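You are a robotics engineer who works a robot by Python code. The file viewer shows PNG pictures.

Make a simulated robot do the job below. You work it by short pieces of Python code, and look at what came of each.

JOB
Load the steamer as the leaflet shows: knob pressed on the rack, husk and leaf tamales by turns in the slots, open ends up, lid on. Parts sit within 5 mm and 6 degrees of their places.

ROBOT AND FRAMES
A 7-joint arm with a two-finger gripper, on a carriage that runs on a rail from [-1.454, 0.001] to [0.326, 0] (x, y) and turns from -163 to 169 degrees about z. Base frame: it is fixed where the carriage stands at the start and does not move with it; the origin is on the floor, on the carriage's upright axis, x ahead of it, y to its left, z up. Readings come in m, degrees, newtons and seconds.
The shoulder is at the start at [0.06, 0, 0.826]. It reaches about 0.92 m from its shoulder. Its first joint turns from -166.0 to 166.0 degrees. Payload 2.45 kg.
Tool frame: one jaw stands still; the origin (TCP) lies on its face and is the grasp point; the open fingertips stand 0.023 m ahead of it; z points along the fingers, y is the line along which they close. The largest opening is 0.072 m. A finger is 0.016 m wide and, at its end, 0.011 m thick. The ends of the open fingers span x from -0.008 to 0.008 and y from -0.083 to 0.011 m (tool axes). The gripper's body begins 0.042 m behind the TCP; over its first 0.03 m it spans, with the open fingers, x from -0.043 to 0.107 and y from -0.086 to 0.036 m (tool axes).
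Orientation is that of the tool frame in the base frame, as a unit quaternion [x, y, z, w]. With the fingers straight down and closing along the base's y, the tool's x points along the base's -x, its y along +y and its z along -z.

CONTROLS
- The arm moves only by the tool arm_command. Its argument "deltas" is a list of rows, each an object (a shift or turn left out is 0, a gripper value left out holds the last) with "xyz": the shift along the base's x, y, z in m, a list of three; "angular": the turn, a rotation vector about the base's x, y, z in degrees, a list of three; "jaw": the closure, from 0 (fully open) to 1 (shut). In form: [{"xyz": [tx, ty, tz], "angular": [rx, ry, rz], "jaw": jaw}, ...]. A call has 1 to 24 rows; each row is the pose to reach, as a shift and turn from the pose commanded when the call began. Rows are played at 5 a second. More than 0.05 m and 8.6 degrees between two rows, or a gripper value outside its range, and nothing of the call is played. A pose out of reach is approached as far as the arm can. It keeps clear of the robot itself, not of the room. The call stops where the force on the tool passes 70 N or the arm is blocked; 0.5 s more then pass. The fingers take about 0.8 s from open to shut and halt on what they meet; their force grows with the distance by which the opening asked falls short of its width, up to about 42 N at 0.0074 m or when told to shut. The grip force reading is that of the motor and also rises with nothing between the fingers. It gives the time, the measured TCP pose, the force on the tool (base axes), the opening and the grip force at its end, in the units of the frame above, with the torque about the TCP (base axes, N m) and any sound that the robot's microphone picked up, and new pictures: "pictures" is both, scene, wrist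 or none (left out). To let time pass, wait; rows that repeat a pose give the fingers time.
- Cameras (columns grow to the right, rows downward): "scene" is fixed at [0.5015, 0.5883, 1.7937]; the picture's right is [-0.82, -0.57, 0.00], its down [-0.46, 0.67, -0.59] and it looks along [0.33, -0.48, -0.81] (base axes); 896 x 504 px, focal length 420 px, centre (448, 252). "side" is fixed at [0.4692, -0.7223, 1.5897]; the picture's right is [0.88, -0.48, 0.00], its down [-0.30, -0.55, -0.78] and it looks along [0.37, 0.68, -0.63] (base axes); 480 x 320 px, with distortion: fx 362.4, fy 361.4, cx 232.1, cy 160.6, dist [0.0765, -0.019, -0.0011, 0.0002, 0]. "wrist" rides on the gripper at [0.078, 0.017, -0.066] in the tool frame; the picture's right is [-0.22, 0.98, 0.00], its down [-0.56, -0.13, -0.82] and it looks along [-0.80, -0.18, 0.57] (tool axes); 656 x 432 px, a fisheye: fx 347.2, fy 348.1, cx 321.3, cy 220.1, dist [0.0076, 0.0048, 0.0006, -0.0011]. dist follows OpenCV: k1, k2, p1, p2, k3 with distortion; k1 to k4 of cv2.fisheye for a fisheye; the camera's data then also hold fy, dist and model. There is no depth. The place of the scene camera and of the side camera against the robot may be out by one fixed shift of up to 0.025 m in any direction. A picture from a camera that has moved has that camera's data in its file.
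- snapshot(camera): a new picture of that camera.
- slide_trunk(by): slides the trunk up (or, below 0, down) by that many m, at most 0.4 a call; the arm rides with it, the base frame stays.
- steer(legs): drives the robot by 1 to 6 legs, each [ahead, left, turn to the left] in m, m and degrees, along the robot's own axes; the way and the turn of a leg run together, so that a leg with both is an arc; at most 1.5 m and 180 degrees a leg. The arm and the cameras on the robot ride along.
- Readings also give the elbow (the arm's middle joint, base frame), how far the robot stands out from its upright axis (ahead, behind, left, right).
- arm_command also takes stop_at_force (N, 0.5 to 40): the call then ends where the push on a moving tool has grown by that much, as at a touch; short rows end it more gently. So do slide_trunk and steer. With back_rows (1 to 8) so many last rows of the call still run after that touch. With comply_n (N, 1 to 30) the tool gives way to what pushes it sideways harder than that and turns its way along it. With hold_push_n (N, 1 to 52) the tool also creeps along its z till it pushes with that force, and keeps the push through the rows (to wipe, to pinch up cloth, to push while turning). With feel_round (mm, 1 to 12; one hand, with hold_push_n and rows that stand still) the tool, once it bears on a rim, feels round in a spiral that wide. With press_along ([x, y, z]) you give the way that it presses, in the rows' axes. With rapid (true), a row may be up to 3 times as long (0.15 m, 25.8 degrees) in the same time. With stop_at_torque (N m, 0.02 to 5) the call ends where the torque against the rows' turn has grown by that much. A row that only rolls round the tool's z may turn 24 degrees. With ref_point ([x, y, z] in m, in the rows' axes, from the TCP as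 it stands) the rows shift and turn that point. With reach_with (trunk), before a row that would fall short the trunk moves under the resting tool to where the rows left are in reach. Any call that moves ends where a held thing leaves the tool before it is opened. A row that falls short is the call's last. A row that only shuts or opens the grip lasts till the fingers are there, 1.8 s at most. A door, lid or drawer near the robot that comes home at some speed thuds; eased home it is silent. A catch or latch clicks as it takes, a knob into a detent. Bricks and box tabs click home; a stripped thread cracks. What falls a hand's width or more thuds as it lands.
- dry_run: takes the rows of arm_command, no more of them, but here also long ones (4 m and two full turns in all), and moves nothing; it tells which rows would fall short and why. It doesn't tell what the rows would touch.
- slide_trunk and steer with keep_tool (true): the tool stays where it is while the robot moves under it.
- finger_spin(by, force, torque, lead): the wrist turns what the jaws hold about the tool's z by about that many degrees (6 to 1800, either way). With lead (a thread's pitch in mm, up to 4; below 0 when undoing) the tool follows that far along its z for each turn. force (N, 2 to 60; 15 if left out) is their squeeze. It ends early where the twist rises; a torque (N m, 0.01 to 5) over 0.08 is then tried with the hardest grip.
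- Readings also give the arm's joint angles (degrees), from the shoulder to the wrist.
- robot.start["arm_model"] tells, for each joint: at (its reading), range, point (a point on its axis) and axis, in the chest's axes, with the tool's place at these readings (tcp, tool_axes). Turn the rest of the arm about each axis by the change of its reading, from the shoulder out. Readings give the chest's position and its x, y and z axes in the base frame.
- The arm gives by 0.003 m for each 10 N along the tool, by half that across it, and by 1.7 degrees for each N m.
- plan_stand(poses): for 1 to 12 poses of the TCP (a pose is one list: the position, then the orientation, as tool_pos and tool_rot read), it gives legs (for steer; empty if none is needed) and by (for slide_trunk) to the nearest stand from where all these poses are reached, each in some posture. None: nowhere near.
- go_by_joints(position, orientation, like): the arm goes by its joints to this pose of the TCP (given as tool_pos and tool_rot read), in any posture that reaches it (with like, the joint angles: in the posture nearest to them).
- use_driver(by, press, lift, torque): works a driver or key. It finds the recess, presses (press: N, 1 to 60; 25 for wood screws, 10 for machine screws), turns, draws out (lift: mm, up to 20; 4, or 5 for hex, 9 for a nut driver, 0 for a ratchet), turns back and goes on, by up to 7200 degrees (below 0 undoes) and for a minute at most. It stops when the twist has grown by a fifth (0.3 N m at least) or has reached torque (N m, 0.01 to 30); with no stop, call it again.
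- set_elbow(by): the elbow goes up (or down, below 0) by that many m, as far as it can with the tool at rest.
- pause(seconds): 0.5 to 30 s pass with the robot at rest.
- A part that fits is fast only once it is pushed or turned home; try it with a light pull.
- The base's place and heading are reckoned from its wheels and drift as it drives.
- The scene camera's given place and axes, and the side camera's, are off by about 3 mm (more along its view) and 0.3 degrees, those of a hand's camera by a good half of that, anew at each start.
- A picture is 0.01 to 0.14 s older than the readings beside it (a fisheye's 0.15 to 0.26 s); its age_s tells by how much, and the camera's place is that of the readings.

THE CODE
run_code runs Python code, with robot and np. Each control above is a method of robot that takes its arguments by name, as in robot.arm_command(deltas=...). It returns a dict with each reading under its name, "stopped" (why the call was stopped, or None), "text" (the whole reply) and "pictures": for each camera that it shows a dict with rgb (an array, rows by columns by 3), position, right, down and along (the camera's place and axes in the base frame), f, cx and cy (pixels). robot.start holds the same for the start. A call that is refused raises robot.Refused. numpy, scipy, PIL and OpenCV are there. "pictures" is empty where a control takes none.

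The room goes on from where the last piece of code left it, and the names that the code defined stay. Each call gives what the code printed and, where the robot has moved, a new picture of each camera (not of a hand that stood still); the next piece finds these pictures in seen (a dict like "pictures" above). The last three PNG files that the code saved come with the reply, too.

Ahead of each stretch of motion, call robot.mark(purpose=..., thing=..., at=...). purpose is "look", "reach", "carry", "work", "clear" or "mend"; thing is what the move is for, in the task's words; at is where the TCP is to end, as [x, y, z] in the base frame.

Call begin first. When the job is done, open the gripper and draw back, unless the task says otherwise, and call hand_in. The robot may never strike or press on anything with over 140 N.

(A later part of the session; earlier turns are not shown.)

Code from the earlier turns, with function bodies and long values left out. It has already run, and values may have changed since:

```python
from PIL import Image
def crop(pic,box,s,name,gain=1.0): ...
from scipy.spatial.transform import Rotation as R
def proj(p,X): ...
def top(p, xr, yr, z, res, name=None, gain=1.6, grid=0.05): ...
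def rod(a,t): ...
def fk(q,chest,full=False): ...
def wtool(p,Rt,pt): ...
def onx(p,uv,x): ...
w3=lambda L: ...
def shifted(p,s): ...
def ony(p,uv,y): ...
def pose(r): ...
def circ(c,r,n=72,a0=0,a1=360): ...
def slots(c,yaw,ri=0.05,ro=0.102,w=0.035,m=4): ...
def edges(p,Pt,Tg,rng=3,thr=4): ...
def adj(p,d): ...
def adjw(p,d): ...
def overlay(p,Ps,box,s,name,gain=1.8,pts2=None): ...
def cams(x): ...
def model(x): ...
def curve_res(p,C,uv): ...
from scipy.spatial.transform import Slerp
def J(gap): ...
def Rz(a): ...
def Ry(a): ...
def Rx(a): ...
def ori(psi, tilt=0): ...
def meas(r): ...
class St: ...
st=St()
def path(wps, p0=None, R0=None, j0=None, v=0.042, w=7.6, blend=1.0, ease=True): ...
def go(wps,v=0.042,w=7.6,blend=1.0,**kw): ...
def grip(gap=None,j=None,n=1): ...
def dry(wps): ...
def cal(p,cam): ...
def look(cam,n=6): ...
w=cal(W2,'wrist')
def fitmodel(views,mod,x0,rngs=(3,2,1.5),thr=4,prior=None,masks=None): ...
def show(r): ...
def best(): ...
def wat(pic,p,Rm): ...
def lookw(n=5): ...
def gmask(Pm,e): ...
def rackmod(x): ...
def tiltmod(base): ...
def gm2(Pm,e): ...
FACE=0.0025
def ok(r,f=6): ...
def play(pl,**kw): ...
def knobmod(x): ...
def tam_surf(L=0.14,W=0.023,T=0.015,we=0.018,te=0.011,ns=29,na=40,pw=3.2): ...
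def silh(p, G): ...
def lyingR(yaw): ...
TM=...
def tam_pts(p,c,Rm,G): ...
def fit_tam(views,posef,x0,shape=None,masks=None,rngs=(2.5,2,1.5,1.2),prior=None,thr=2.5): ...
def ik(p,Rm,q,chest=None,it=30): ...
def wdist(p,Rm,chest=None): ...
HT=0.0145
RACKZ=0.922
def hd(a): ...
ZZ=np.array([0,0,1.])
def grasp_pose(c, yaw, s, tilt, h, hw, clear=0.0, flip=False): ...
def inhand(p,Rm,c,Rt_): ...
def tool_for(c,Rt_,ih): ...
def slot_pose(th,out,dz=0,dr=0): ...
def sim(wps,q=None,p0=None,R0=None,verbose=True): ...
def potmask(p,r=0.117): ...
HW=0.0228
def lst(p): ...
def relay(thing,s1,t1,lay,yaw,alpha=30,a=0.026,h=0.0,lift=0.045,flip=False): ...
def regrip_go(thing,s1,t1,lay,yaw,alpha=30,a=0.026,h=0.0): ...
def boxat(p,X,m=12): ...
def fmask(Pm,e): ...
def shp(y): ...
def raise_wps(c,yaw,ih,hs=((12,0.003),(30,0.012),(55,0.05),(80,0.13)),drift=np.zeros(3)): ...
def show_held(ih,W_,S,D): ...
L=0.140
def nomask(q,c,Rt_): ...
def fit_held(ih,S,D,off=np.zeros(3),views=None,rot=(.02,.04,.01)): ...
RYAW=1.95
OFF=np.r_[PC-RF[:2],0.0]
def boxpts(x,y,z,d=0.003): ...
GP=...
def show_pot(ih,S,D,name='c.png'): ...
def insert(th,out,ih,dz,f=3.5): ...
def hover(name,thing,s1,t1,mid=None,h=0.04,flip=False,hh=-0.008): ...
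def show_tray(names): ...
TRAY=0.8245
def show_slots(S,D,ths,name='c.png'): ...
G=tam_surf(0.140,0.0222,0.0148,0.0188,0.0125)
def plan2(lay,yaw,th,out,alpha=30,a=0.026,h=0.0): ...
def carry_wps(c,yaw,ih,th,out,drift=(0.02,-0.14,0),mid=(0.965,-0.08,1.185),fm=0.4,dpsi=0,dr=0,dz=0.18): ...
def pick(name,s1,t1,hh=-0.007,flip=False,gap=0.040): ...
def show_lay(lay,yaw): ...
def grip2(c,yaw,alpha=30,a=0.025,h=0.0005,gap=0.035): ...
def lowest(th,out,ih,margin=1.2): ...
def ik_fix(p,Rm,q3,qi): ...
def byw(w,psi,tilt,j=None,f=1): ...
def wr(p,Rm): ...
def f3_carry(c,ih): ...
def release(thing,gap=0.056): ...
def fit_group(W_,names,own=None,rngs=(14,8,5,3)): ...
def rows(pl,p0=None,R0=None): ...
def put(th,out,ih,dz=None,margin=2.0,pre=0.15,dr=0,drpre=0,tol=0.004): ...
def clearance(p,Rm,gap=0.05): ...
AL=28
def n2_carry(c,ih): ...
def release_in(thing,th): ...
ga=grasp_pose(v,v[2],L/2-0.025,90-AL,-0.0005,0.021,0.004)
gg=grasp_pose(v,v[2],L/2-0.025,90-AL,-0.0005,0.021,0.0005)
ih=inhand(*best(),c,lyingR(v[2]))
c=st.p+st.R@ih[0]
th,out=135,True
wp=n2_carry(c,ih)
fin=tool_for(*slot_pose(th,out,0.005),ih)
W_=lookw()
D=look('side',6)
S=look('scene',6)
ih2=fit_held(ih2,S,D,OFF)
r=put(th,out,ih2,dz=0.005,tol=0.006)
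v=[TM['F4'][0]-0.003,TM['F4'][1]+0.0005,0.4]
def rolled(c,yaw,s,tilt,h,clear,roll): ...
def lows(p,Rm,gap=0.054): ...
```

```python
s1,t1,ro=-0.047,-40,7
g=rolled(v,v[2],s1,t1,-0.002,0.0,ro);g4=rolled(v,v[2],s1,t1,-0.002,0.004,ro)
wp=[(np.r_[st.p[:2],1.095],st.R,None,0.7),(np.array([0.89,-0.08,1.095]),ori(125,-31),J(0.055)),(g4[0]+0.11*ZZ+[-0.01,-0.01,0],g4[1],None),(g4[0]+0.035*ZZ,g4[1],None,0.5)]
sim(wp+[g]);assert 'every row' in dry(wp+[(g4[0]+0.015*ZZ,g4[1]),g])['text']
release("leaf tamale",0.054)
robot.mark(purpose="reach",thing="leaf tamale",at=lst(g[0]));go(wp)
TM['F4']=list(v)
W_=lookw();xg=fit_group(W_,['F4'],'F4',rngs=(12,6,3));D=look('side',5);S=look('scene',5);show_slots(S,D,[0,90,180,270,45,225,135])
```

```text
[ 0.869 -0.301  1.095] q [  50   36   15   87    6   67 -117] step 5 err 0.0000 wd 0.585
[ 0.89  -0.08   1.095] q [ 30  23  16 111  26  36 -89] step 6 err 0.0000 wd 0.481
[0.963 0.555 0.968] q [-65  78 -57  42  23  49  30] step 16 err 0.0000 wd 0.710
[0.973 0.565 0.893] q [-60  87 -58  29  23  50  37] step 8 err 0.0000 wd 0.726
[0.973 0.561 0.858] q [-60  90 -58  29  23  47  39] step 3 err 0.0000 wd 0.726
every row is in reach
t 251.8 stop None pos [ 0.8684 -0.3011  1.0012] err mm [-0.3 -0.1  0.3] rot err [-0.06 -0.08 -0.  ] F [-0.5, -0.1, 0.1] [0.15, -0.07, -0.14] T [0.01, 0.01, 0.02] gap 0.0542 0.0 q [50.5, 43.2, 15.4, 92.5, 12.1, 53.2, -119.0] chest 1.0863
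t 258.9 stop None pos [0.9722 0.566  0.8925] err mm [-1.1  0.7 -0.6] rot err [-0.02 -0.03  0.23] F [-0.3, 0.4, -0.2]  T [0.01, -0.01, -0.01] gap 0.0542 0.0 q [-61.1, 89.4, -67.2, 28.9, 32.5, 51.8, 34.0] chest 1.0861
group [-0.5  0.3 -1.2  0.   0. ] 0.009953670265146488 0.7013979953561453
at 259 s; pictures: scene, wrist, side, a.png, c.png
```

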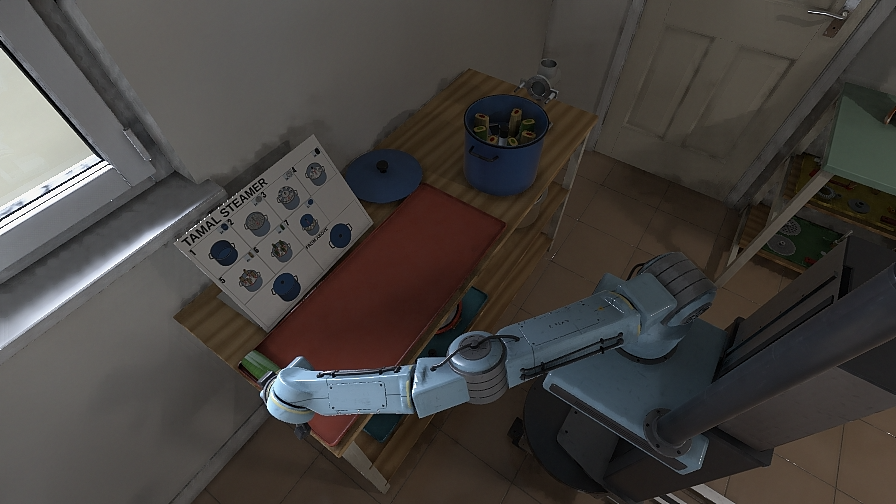

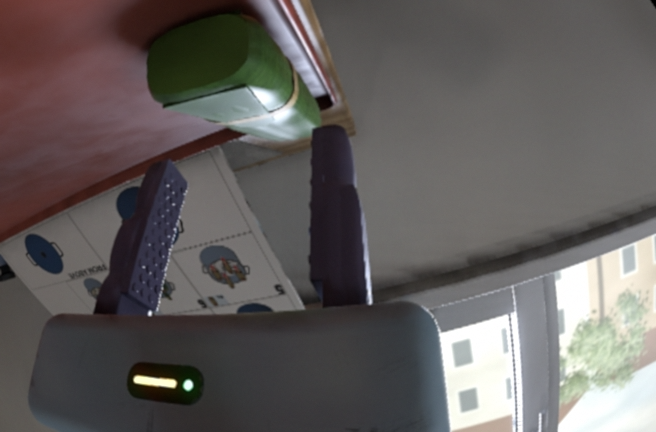

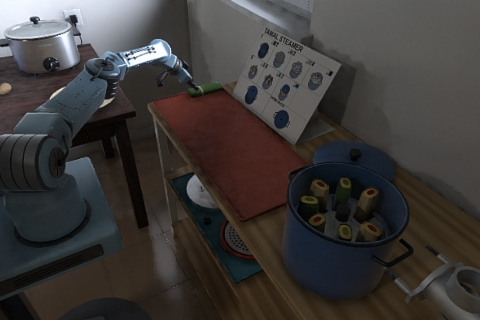

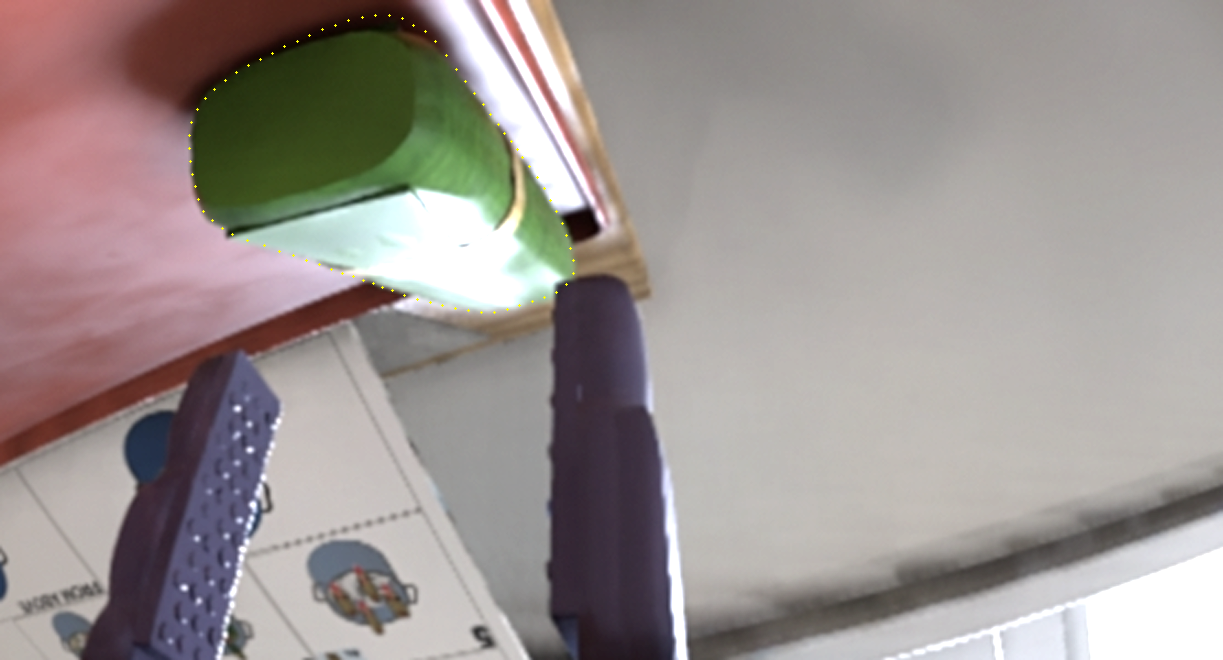

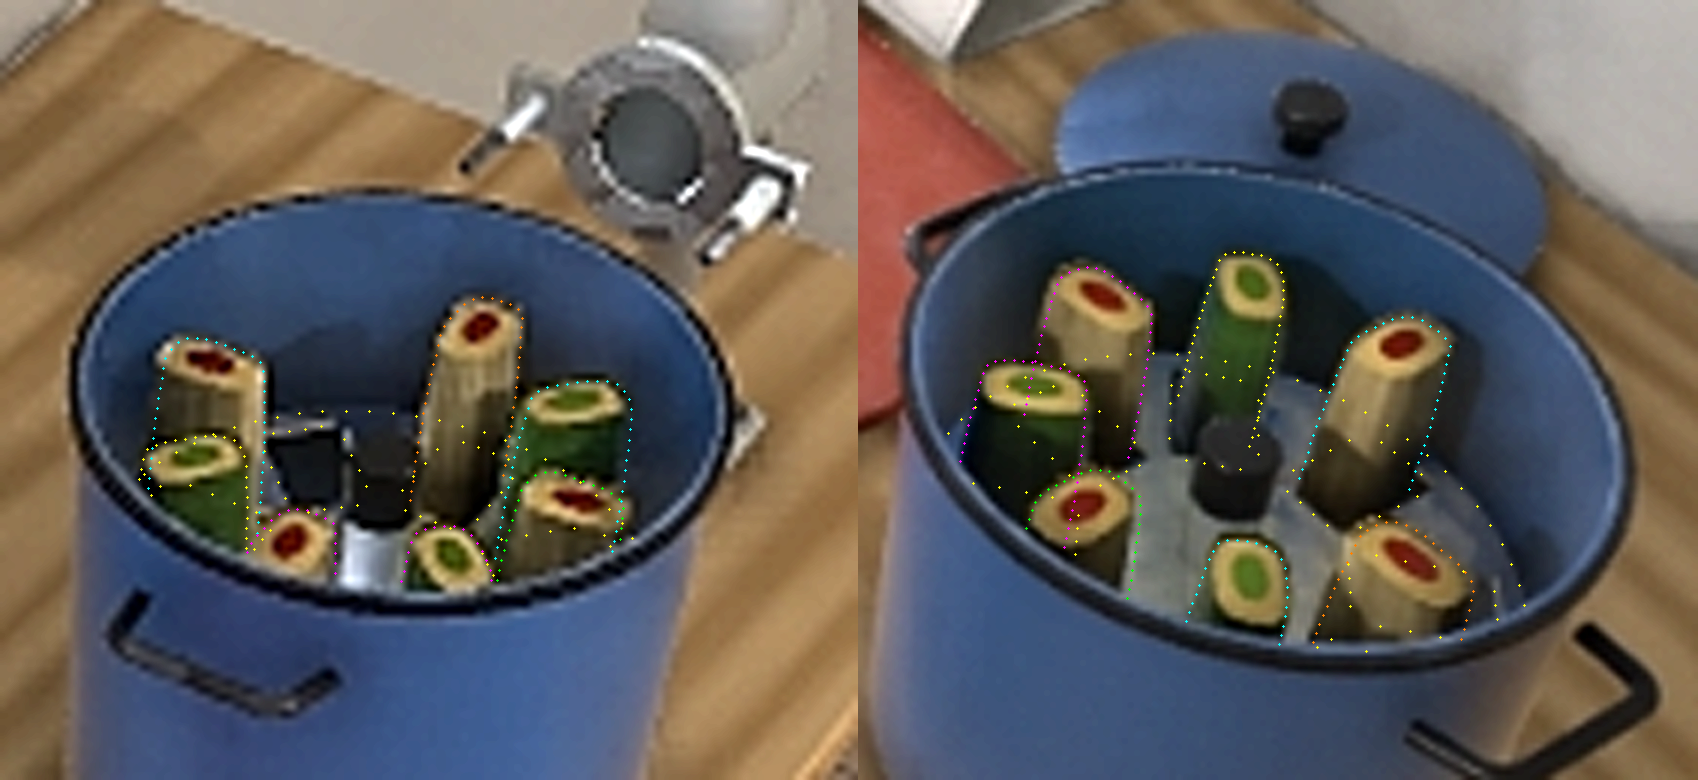

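```python
lay=(0.905,0.12);yaw=72
gb=rolled(lay,yaw,s1,t1,-0.001,0,3.5);g2,c_,ih_=plan2(lay,yaw,315,False,alpha=24,a=0.0235,h=0.001)
wl=[(g[0]+0.03*ZZ+[-0.004,-0.004,0],g[1],None,0.5),((g[0]+gb[0])/2+0.05*ZZ,Slerp([0,1],R.from_matrix([g[1],gb[1]]))(0.45).as_matrix(),None),(gb[0]+0.04*ZZ+[0,0.02,0],gb[1],None),(gb[0]+0.008*ZZ,gb[1],None,0.5),(gb[0],gb[1],None,0.2)]
w2=carry_wps(c_,yaw,ih_,315,False,drift=(0,-0.02,0),mid=(0.94,-0.10,1.185),dr=-0.01)
allw=[g]+wl+[g2]+w2+[tool_for(*slot_pose(315,False,d),ih_) for d in(0.15,0.01)]
sim(allw);r=dry(allw)
```

```text
[0.973 0.561 0.858] q [-61  92 -67  29  34  49  36] step 3 err 0.0000 wd 0.726
[0.969 0.557 0.888] q [-64  88 -66  37  36  47  31] step 8 err 0.0000 wd 0.717
[0.918 0.315 0.907] q [ -56   58  -41  106  115   43 -116] step 47 err 0.0000 wd 0.505
[0.863 0.089 0.897] q [ -24   54  -37  116   71   79 -172] step 12 err 0.0019 wd 0.456
[0.863 0.069 0.865] q [ -15   55  -28  115   72   72 -172] step 9 err 0.0094 wd 0.462
[0.863 0.069 0.857] q [ -11   55  -22  115   73   67 -172] step 6 err 0.0066 wd 0.463
[0.904 0.191 0.849] q [-50  90 -54  53 -33 119 -96] step 12 err 0.0000 wd 0.689
[0.901 0.183 0.88 ] q [-53  81 -53  66 -20 102 -90] step 9 err 0.0000 wd 0.657
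[0.894 0.159 0.927] q [-53  67 -52  82  -5  82 -90] step 8 err 0.0000 wd 0.603
[0.879 0.107 1.001] q [ -47   47  -49   99   12   64 -101] step 6 err 0.0000 wd 0.534
[0.861 0.04  1.094] q [ -33   28  -45  107   23   67 -123] step 6 err 0.0000 wd 0.500
[ 0.94  -0.1    1.185] q [  -9   35  -43   80   20   95 -132] step 7 err 0.0000 wd 0.609
[ 0.971 -0.373  1.187] q [  38   69  -42   13   15  137 -129] step 26 err 0.0546 wd 0.738
[ 0.974 -0.397  1.177] q [  46   76  -43   13   17  143 -123] step 7 err 0.1872 wd 0.751
[ 0.982 -0.404  1.147] q [  45   78  -43   13   20  138 -122] step 5 err 0.1818 wd 0.751
[ 0.982 -0.404  1.007] q [  30   72  -42   34   31  105 -134] step 11 err 0.1110 wd 0.721
would fall short: row 13, 14, 15 (row 13: the arm is stretched; short by 0.004 m and 0.0 degrees; another posture of the arm reaches the last pose; with reach_with the robot looks for a place from which the rows are in reach)
at 259 s; pictures: scene, wrist, side
```

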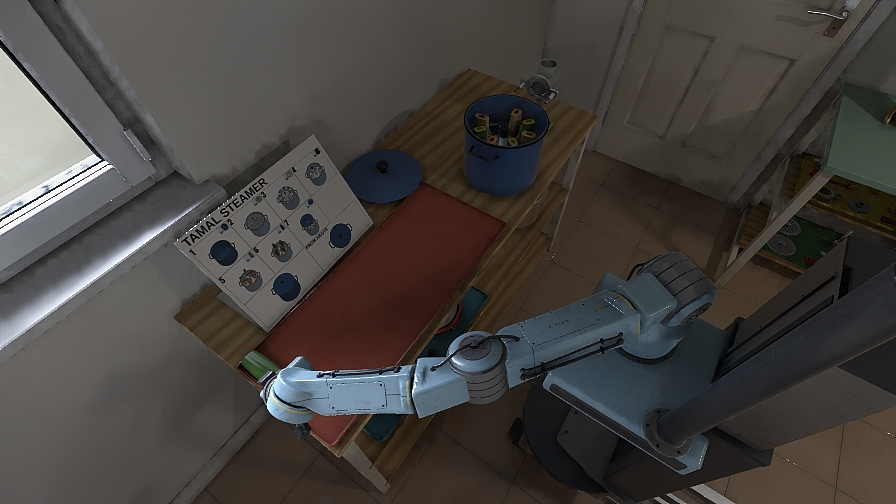

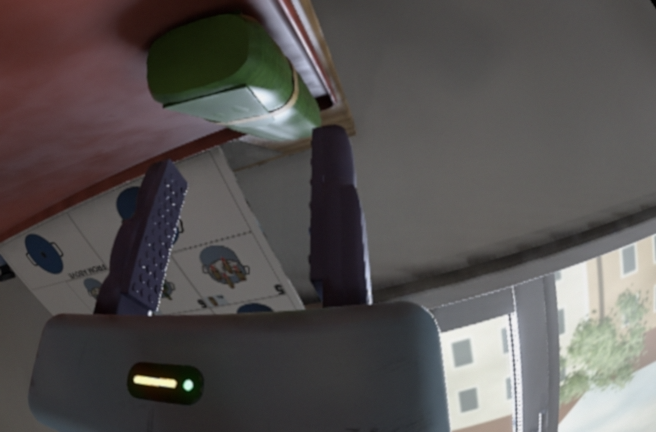

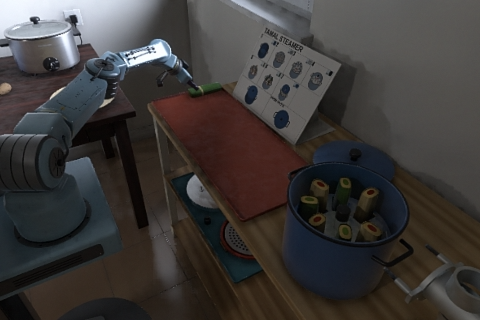

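```python
def lean_pose(th,out,dz,dr,lean):
    c,Rt_=slot_pose(th,out,dz,dr);piv=np.r_[c[:2],max(c[2]-L/2,RACKZ)];M=rod(np.cross(hd(th+RYAW),ZZ),np.radians(lean))
    return piv+M@(c-piv),M@Rt_
lay=(0.93,0.15);yaw=-70
gb=rolled(lay,yaw,s1,t1,-0.001,0,3.5);g2,c_,ih_=plan2(lay,yaw,315,False,alpha=25,a=0.0235,h=0.001)
wl=[(g[0]+0.032*ZZ+[-0.004,-0.004,0],g[1],None,0.5),((g[0]+gb[0])/2+0.05*ZZ,Slerp([0,1],R.from_matrix([g[1],gb[1]]))(0.5).as_matrix(),None),(gb[0]+0.04*ZZ+[0,0.02,0],gb[1],None),(gb[0]+0.008*ZZ,gb[1],None,0.5),(gb[0],gb[1],None,0.2)]
print(lows(*gb))
def f4_carry(c,ih):
    hov=tool_for(*lean_pose(315,False,0.178,-0.036,2),ih)
    return raise_wps(c,yaw,ih,drift=np.array([0.02,-0.14,0]))+[(np.array([0.96,-0.09,1.19]),ori(70,-25),None,0.9),(hov[0]+0.01*ZZ+[-0.005,0.025,0],hov[1],None,0.9),(hov[0],hov[1],None,0.6)]
allw=[g]+wl+[g2]+f4_carry(c_,ih_)+[tool_for(*lean_pose(315,False,*a),ih_) for a in((0.145,-0.02,3),(0.074,0,3),(0.04,0,1.3),(0.01,-0.001,0))]
sim(allw);r=dry(allw)
```

```text
{'body': [0.8363, 0.2267, 0.8712], 'block': [0.9066, 0.2238, 0.9056], 'cam': [0.8986, 0.3381, 0.8412], 'fixed': [0.935, 0.2083, 0.8344], 'arm': [0.9057, 0.3208, 0.8516], 'moving': [0.8749, 0.1865, 0.8304]}
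[0.973 0.561 0.858] q [-61  92 -67  29  34  49  36] step 3 err 0.0000 wd 0.726
[0.969 0.557 0.89 ] q [-64  88 -66  37  36  48  31] step 8 err 0.0000 wd 0.717
[0.952 0.389 0.907] q [-72  83 -71  69  32  52  45] step 10 err 0.0000 wd 0.646
[0.932 0.236 0.897] q [-68  85 -75  81  25  67  59] step 3 err 0.0000 wd 0.609
[0.932 0.216 0.865] q [-68  88 -73  83  29  63  58] step 4 err 0.0000 wd 0.601
[0.932 0.216 0.857] q [-67  88 -73  82  30  62  59] step 1 err 0.0000 wd 0.603
[0.975 0.095 0.85 ] q [ -9  81 -32  60  34 131 -16] step 9 err 0.0000 wd 0.671
[0.973 0.099 0.881] q [-14  74 -37  69  37 120 -10] step 6 err 0.0000 wd 0.648
[0.967 0.104 0.927] q [-24  66 -45  77  38 104  -1] step 5 err 0.0000 wd 0.621
[0.957 0.103 1.001] q [-37  57 -55  84  31  87  15] step 5 err 0.0000 wd 0.598
[0.948 0.085 1.094] q [-48  51 -66  85  13  77  31] step 5 err 0.0000 wd 0.593
[ 0.96 -0.09  1.19] q [-28  32 -55  89  18  57 -29] step 10 err 0.0000 wd 0.576
[ 0.947 -0.352  1.183] q [  27   50  -32   47   14  108 -132] step 13 err 0.0000 wd 0.700
[ 0.952 -0.377  1.173] q [  31   54  -32   39   13  113 -133] step 9 err 0.0000 wd 0.715
[ 0.961 -0.386  1.14 ] q [  31   57  -31   39   17  108 -132] step 5 err 0.0000 wd 0.714
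[ 0.976 -0.4    1.069] q [  31   63  -31   39   22  101 -132] step 4 err 0.0000 wd 0.715
[ 0.979 -0.403  1.036] q [  32   67  -31   36   22  101 -131] step 4 err 0.0000 wd 0.718
[ 0.981 -0.404  1.006] q [  32   70  -30   35   23  100 -131] step 3 err 0.0000 wd 0.719
every row is in reach
at 259 s; pictures: scene, wrist, side
```

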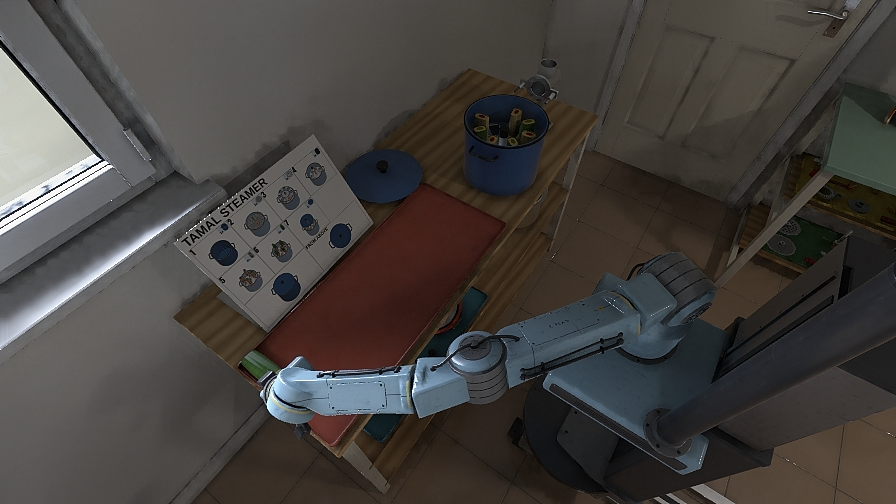

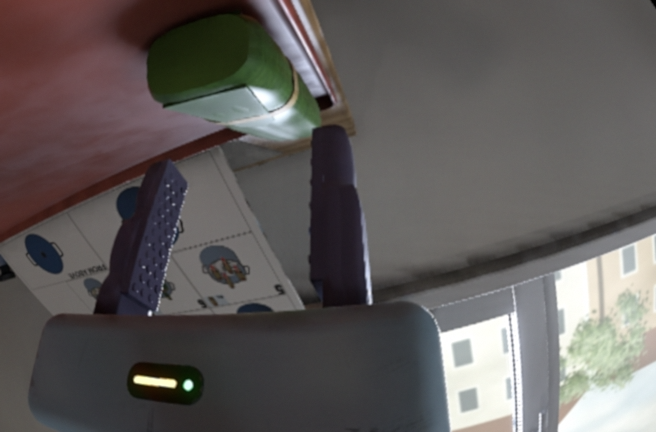

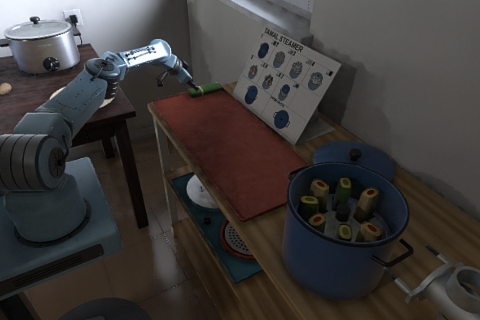

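```python
g3=rolled(v,v[2],s1,t1,-0.002,0.0035,ro)
ok(go([(g3[0]+0.02*ZZ,g3[1],None,0.3),(g[0],g[1],J(0.052),0.25)],blend=0.4))
r=grip(0.037);assert 0.042<r['finger_gap']<0.049
robot.mark(purpose="carry",thing="leaf tamale",at=lst(gb[0]))
r=go(wl,blend=0.7)
W_=lookw();overlay(W_,[tam_pts(W_,np.r_[lay,TRAY+HT],lyingR(yaw),G)[0]],(60,0,460,300),2,'a.png',1.8)
D=look('side',4);S=look('scene',4);ims=[]
for p in(S,D):
    X=tam_pts(p,np.r_[lay,TRAY+HT],lyingR(yaw),G)[0];u=proj(p,np.r_[lay,TRAY+HT])[0].astype(int);ims.append(overlay(p,[X],(u[0]-45,u[1]-40,u[0]+45,u[1]+40),6,None,2))
Image.fromarray(np.hstack(ims)).save('b.png')
```

```text
t 260.2 stop None pos [0.9731 0.5616 0.8577] err mm [-0.2  0.3  0.1] rot err [-0.06  0.03  0.26] F [0.1, 0.3, -0.3]  T [0.01, -0.01, 0.01] gap 0.0513 0.0 q [-60.7, 92.2, -66.5, 28.6, 33.0, 48.9, 36.1] chest 1.0861
t 261.5 stop None pos [0.9729 0.5624 0.8576] err mm [-0.3  0.9  0. ] rot err [-0.05  0.    0.23] F [-0.6, 1.2, -0.6] [-0.1, -0.09, 0.03] T [0.03, 0.0, 0.02] gap 0.0444 41.1 q [-60.5, 92.3, -66.7, 27.9, 32.7, 49.3, 36.4] chest 1.0861
t 265.0 stop None pos [0.9302 0.2168 0.8574] err mm [-1.4  0.5  0.2] rot err [-0.17 -0.11  0.1 ] F [-0.1, 0.0, -1.5]  T [0.07, -0.02, -0.01] gap 0.0444 41.6 q [-68.1, 90.2, -75.6, 82.2, 32.3, 64.2, 56.7] chest 1.0869
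at 265 s; pictures: scene, wrist, side, a.png, b.png
```

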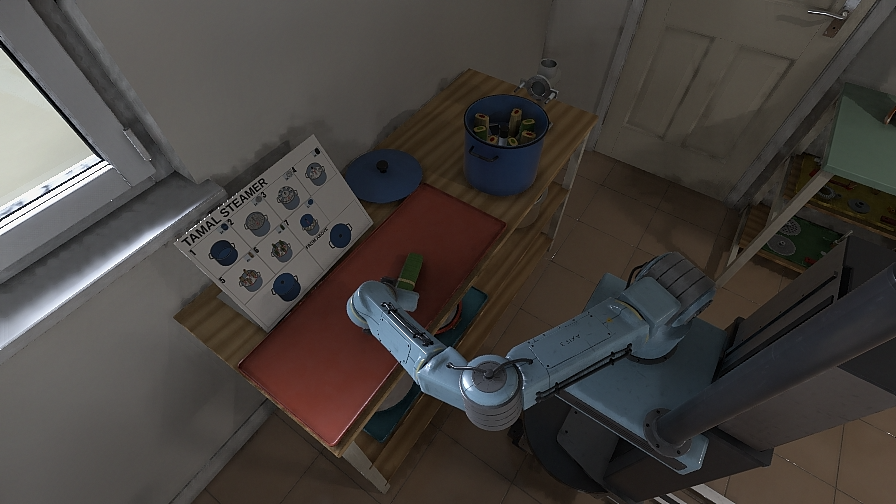

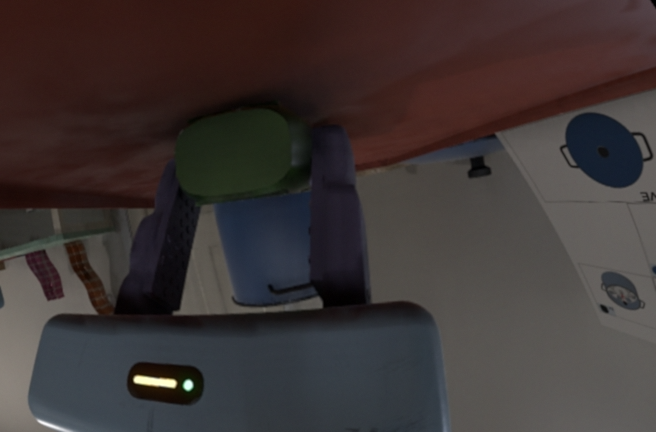

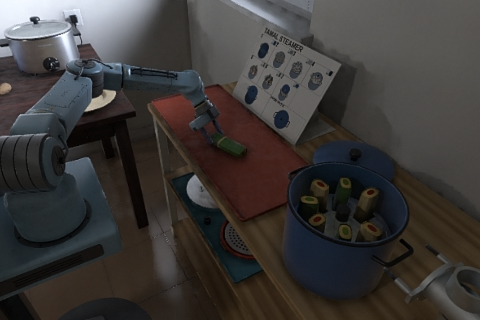

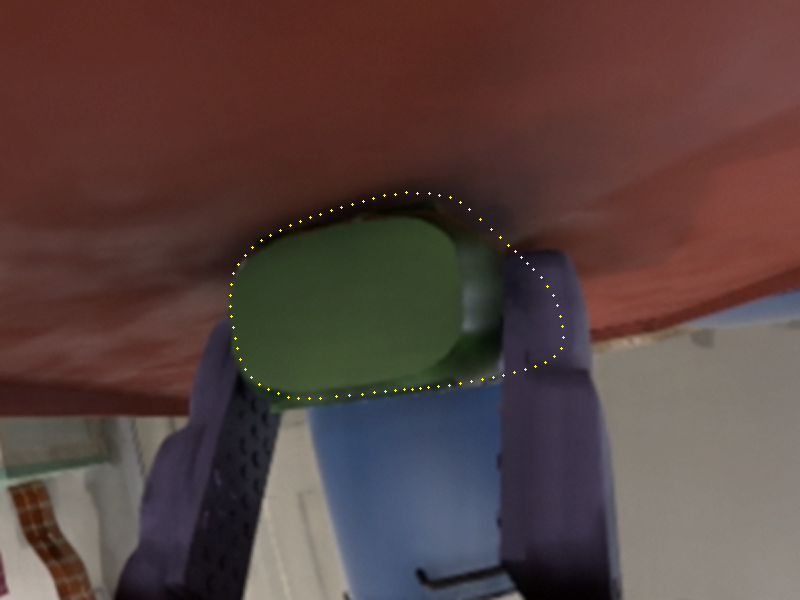

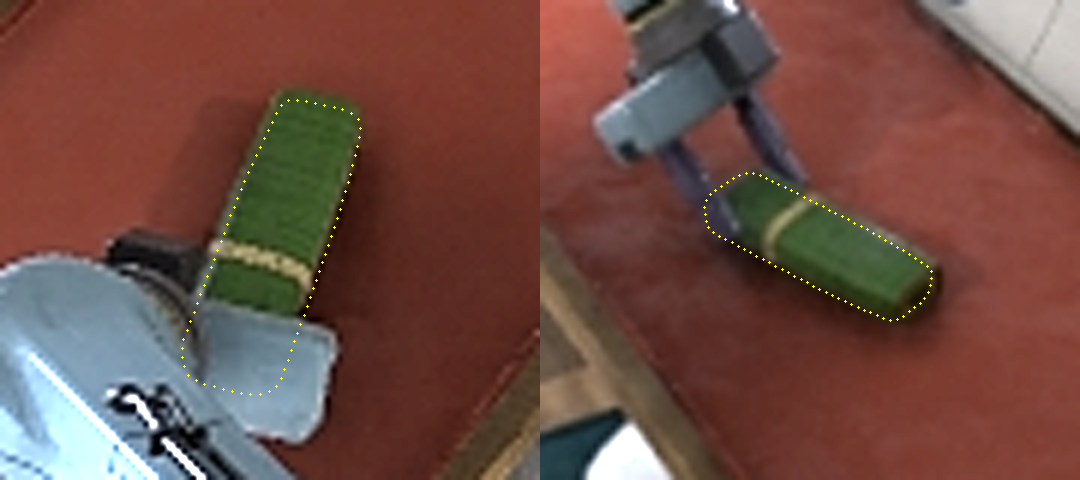

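```python
Wside=W_
lay=np.array(lay)+0.0012*hd(yaw+90)[:2]+0.002*hd(yaw)[:2]
regrip_go("leaf tamale",s1,t1,lay,yaw,alpha=24.5,a=0.023,h=0.001)
c=show_lay(lay,yaw)
assert np.linalg.norm(c[:2]-lay)<0.005
c=c+0.0015*hd(yaw)
ih,c=grip2(c,yaw,alpha=24.5,a=0.0235,h=0.0008,gap=0.0355)
th,out=315,False
wp=f4_carry(c,ih);ins=[tool_for(*lean_pose(315,False,*a),ih) for a in((0.145,-0.02,3),(0.074,0,3),(0.04,0,1.3),(0.01,-0.001,0))]
sim(wp+ins);r=dry(wp+ins);assert 'every row' in r['text']
robot.mark(purpose="carry",thing="leaf tamale",at=lst(ins[-1][0]));go(wp)
W_=lookw();D=look('side',6);S=look('scene',6)
ih2=fit_held(ih,S,D,OFF);ih2=fit_held(ih2,S,D,OFF);ih2=fit_held(ih2,S,D,OFF);show_held(ih2,W_,shifted(S,OFF),shifted(D,OFF));lowest(th,out,ih2,2.5)
```

```text
t 265.5 stop None pos [0.9302 0.2169 0.8568] err mm [-1.   0.4 -0.4] rot err [-0.13 -0.09  0.12] F [0.9, -0.2, 0.3] [0.17, 0.28, -0.37] T [0.03, -0.01, -0.03] gap 0.0578 0.1 q [-68.1, 90.2, -75.5, 82.2, 32.4, 64.1, 56.7] chest 1.0869
t 269.2 stop None pos [0.9786 0.0932 0.8496] err mm [-0.2 -0.1  0.1] rot err [0.03 0.11 0.27] F [-0.7, 0.0, -1.0]  T [-0.02, 0.02, -0.01] gap 0.0535 0.1 q [-2.3, 79.3, -17.6, 58.0, 29.2, 119.8, -6.4] chest 1.0868
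lay fit along/across mm -0.9871041726555438 -1.5909720531019718 -0.2891163159509915 (0.39, [44, 59])
t 270.0 stop None pos [0.975  0.0924 0.8498] err mm [-0.7  0.2  0.5] rot err [0.12 0.12 0.3 ] F [1.0, 0.4, 0.3]  T [-0.01, -0.04, -0.03] gap 0.0411 32.4 q [-2.4, 78.9, -17.5, 59.2, 29.2, 119.4, -6.9] chest 1.0868
[0.973 0.097 0.88 ] q [ -7  71 -22  68  31 108  -1] step 6 err 0.0000 wd 0.650
[0.968 0.102 0.926] q [-15  61 -28  77  31  93   9] step 5 err 0.0000 wd 0.623
[0.958 0.101 1.001] q [-28  50 -37  83  21  77  27] step 5 err 0.0000 wd 0.599
[0.949 0.082 1.094] q [-40  43 -47  84  -1  71  44] step 6 err 0.0000 wd 0.594
[ 0.96 -0.09  1.19] q [-18  27 -37  89   4  52 -16] step 11 err 0.0000 wd 0.576
[ 0.947 -0.352  1.183] q [  32   48  -17   48    5  103 -126] step 14 err 0.0000 wd 0.700
[ 0.952 -0.377  1.173] q [  34   53  -17   39    4  107 -127] step 9 err 0.0000 wd 0.714
[ 0.962 -0.386  1.14 ] q [  35   55  -17   40    7  102 -127] step 5 err 0.0000 wd 0.713
[ 0.976 -0.4    1.069] q [  35   61  -17   39   11   96 -126] step 4 err 0.0000 wd 0.714
[ 0.98  -0.403  1.036] q [  35   65  -16   37   11   96 -126] step 4 err 0.0000 wd 0.718
[ 0.981 -0.404  1.006] q [  36   68  -16   36   12   95 -126] step 3 err 0.0000 wd 0.719
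every row is in reach
t 277.7 stop None pos [ 0.9528 -0.3769  1.1739] err mm [ 1.1 -0.3  0.6] rot err [ 0.25  0.17 -0.08] F [-0.6, 0.8, -1.6]  T [0.0, 0.0, 0.02] gap 0.0411 33.0 q [34.8, 52.8, -15.9, 38.4, 2.7, 107.5, -126.5] chest 1.0863
fit [-0.2  1.3 -3.8] own axes [-0.8 -1.2 -3.8] [ 0.6 -1. ] 0.28 [47, 39] bottom [ 0.9791 -0.3889  1.0335] pred [ 0.9798 -0.3877  1.0373]
fit [ 0.   0.2 -0.1] own axes [-0.2 -0.1 -0.1] [ 0.2 -0.1] 0.22 [44, 39] bottom [ 0.9793 -0.389   1.0334] pred [ 0.9791 -0.3889  1.0335]
fit [-0.   0.1 -0. ] own axes [-0.  -0.1 -0. ] [ 0.1 -0. ] 0.23 [44, 39] bottom [ 0.9793 -0.389   1.0334] pred [ 0.9793 -0.389   1.0334]
dz 0.015 {'body': 20.0, 'block': 57.8, 'cam': 3.3, 'fixed': 50.0, 'arm': 12.3, 'moving': -0.2}
at 278 s; pictures: scene, wrist, side, a.png, b.png
```

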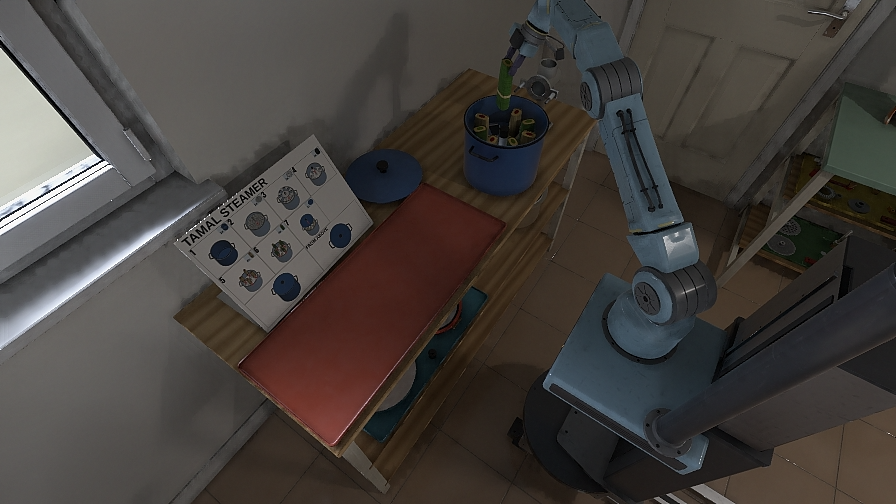

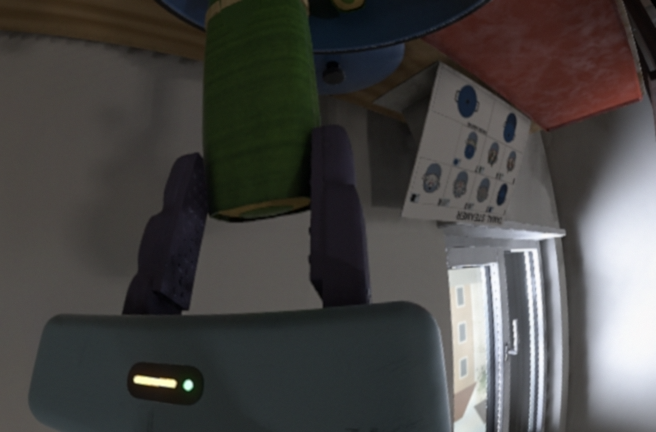

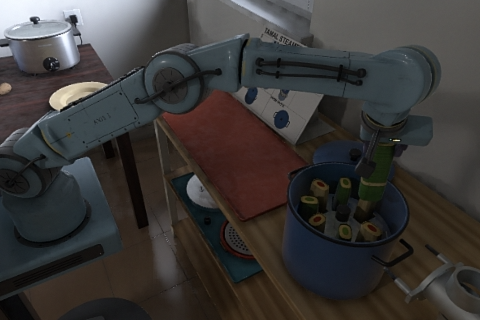

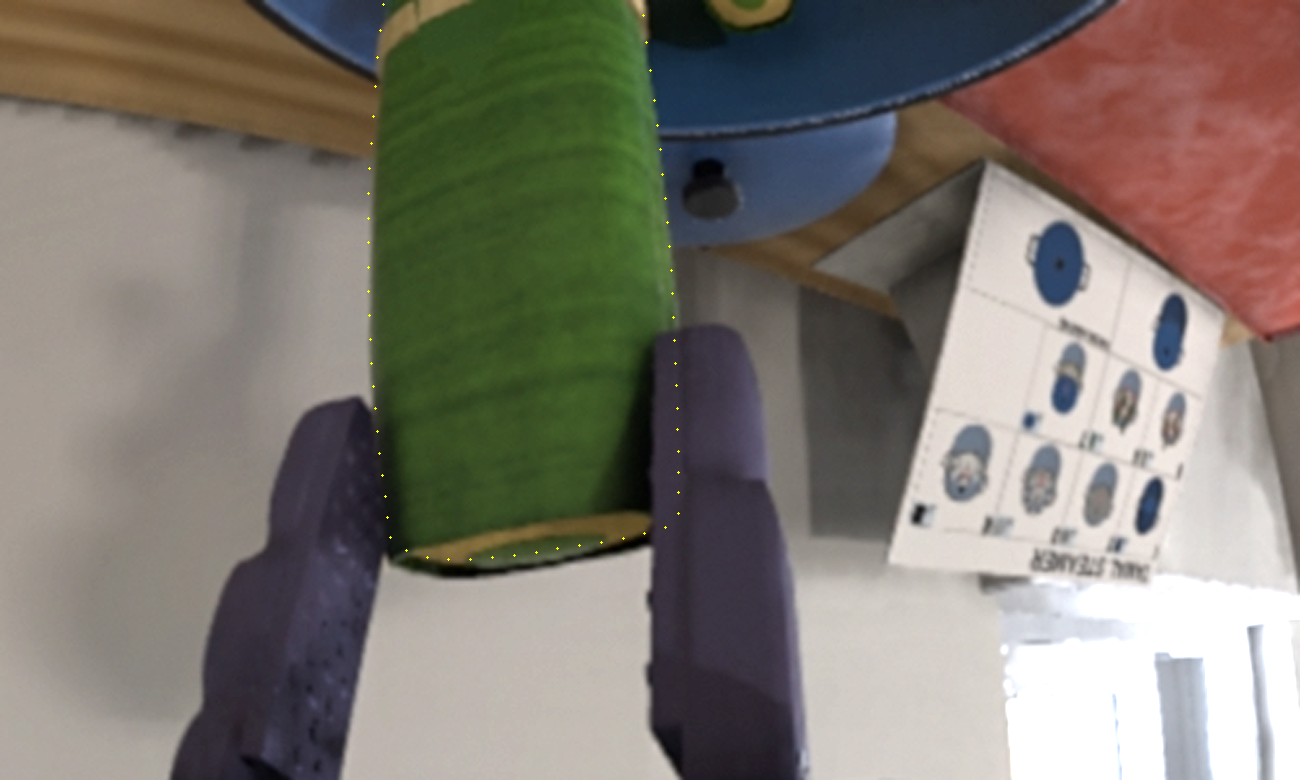

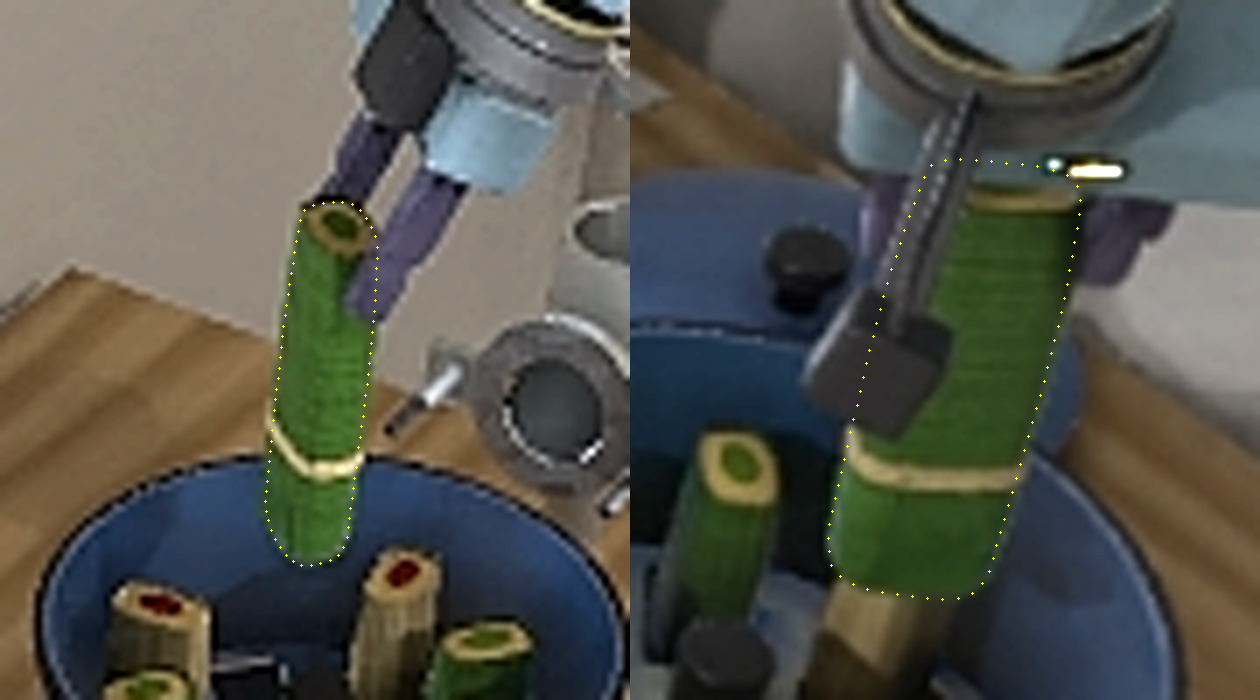

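```python
K=[(0.145,-0.018,3),(0.10,-0.004,3),(0.074,0,3),(0.014,-0.001,2.3)]
ins=[tool_for(*lean_pose(315,False,*a),ih2) for a in K]
print(clearance(*ins[-1],0.0445),[round(wdist(*a),3) for a in ins]);assert 'every row' in dry(ins)['text']
ok(go([(a[0],a[1],None,0.5) for a in ins[:3]],blend=0.6))
assert np.linalg.norm(meas(st.last)[0]-st.p)<0.003
n=12;pl=[]
for i in range(1,n+1):
    a=np.array(K[2])+(np.array(K[3])-K[2])*i/n;p,Rm=tool_for(*lean_pose(315,False,*a),ih2);pl.append((p,Rm,st.jaw))
r=play(pl,stop_at_force=3.5);print(st.p-pl[-1][0])
crop(Wside,(400,115,520,195),10,'a.png',2.5)
crop(w,(200,140,410,285),6,'b.png',2.5)
```

```text
{'body': 20.2, 'block': 61.5, 'cam': 0.6, 'fixed': 54.4, 'arm': 9.3, 'moving': 2.1} [np.float64(0.72), np.float64(0.721), np.float64(0.719), np.float64(0.713)]
every row is in reach
t 279.5 stop None pos [ 0.978  -0.4008  1.0728] err mm [ 1.7  0.9 -0.1] rot err [ 0.11  0.31 -0.09] F [0.5, 0.9, -2.0]  T [0.03, 0.02, -0.02] gap 0.0411 32.3 q [36.5, 62.6, -13.1, 35.4, 7.3, 98.5, -125.0] chest 1.0863
t 282.3 stop None pos [ 0.9789 -0.4034  1.0128] err mm [ 0.6  0.2 -0.4] rot err [ 0.01  0.21 -0.08] F [0.8, -0.2, -1.9]  T [0.02, 0.06, 0.02] gap 0.0411 32.5 q [35.8, 65.8, -14.7, 39.4, 12.7, 91.8, -126.1] chest 1.0866
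[ 0.0002  0.     -0.0001]
at 282 s; pictures: scene, wrist, side, a.png, b.png
```

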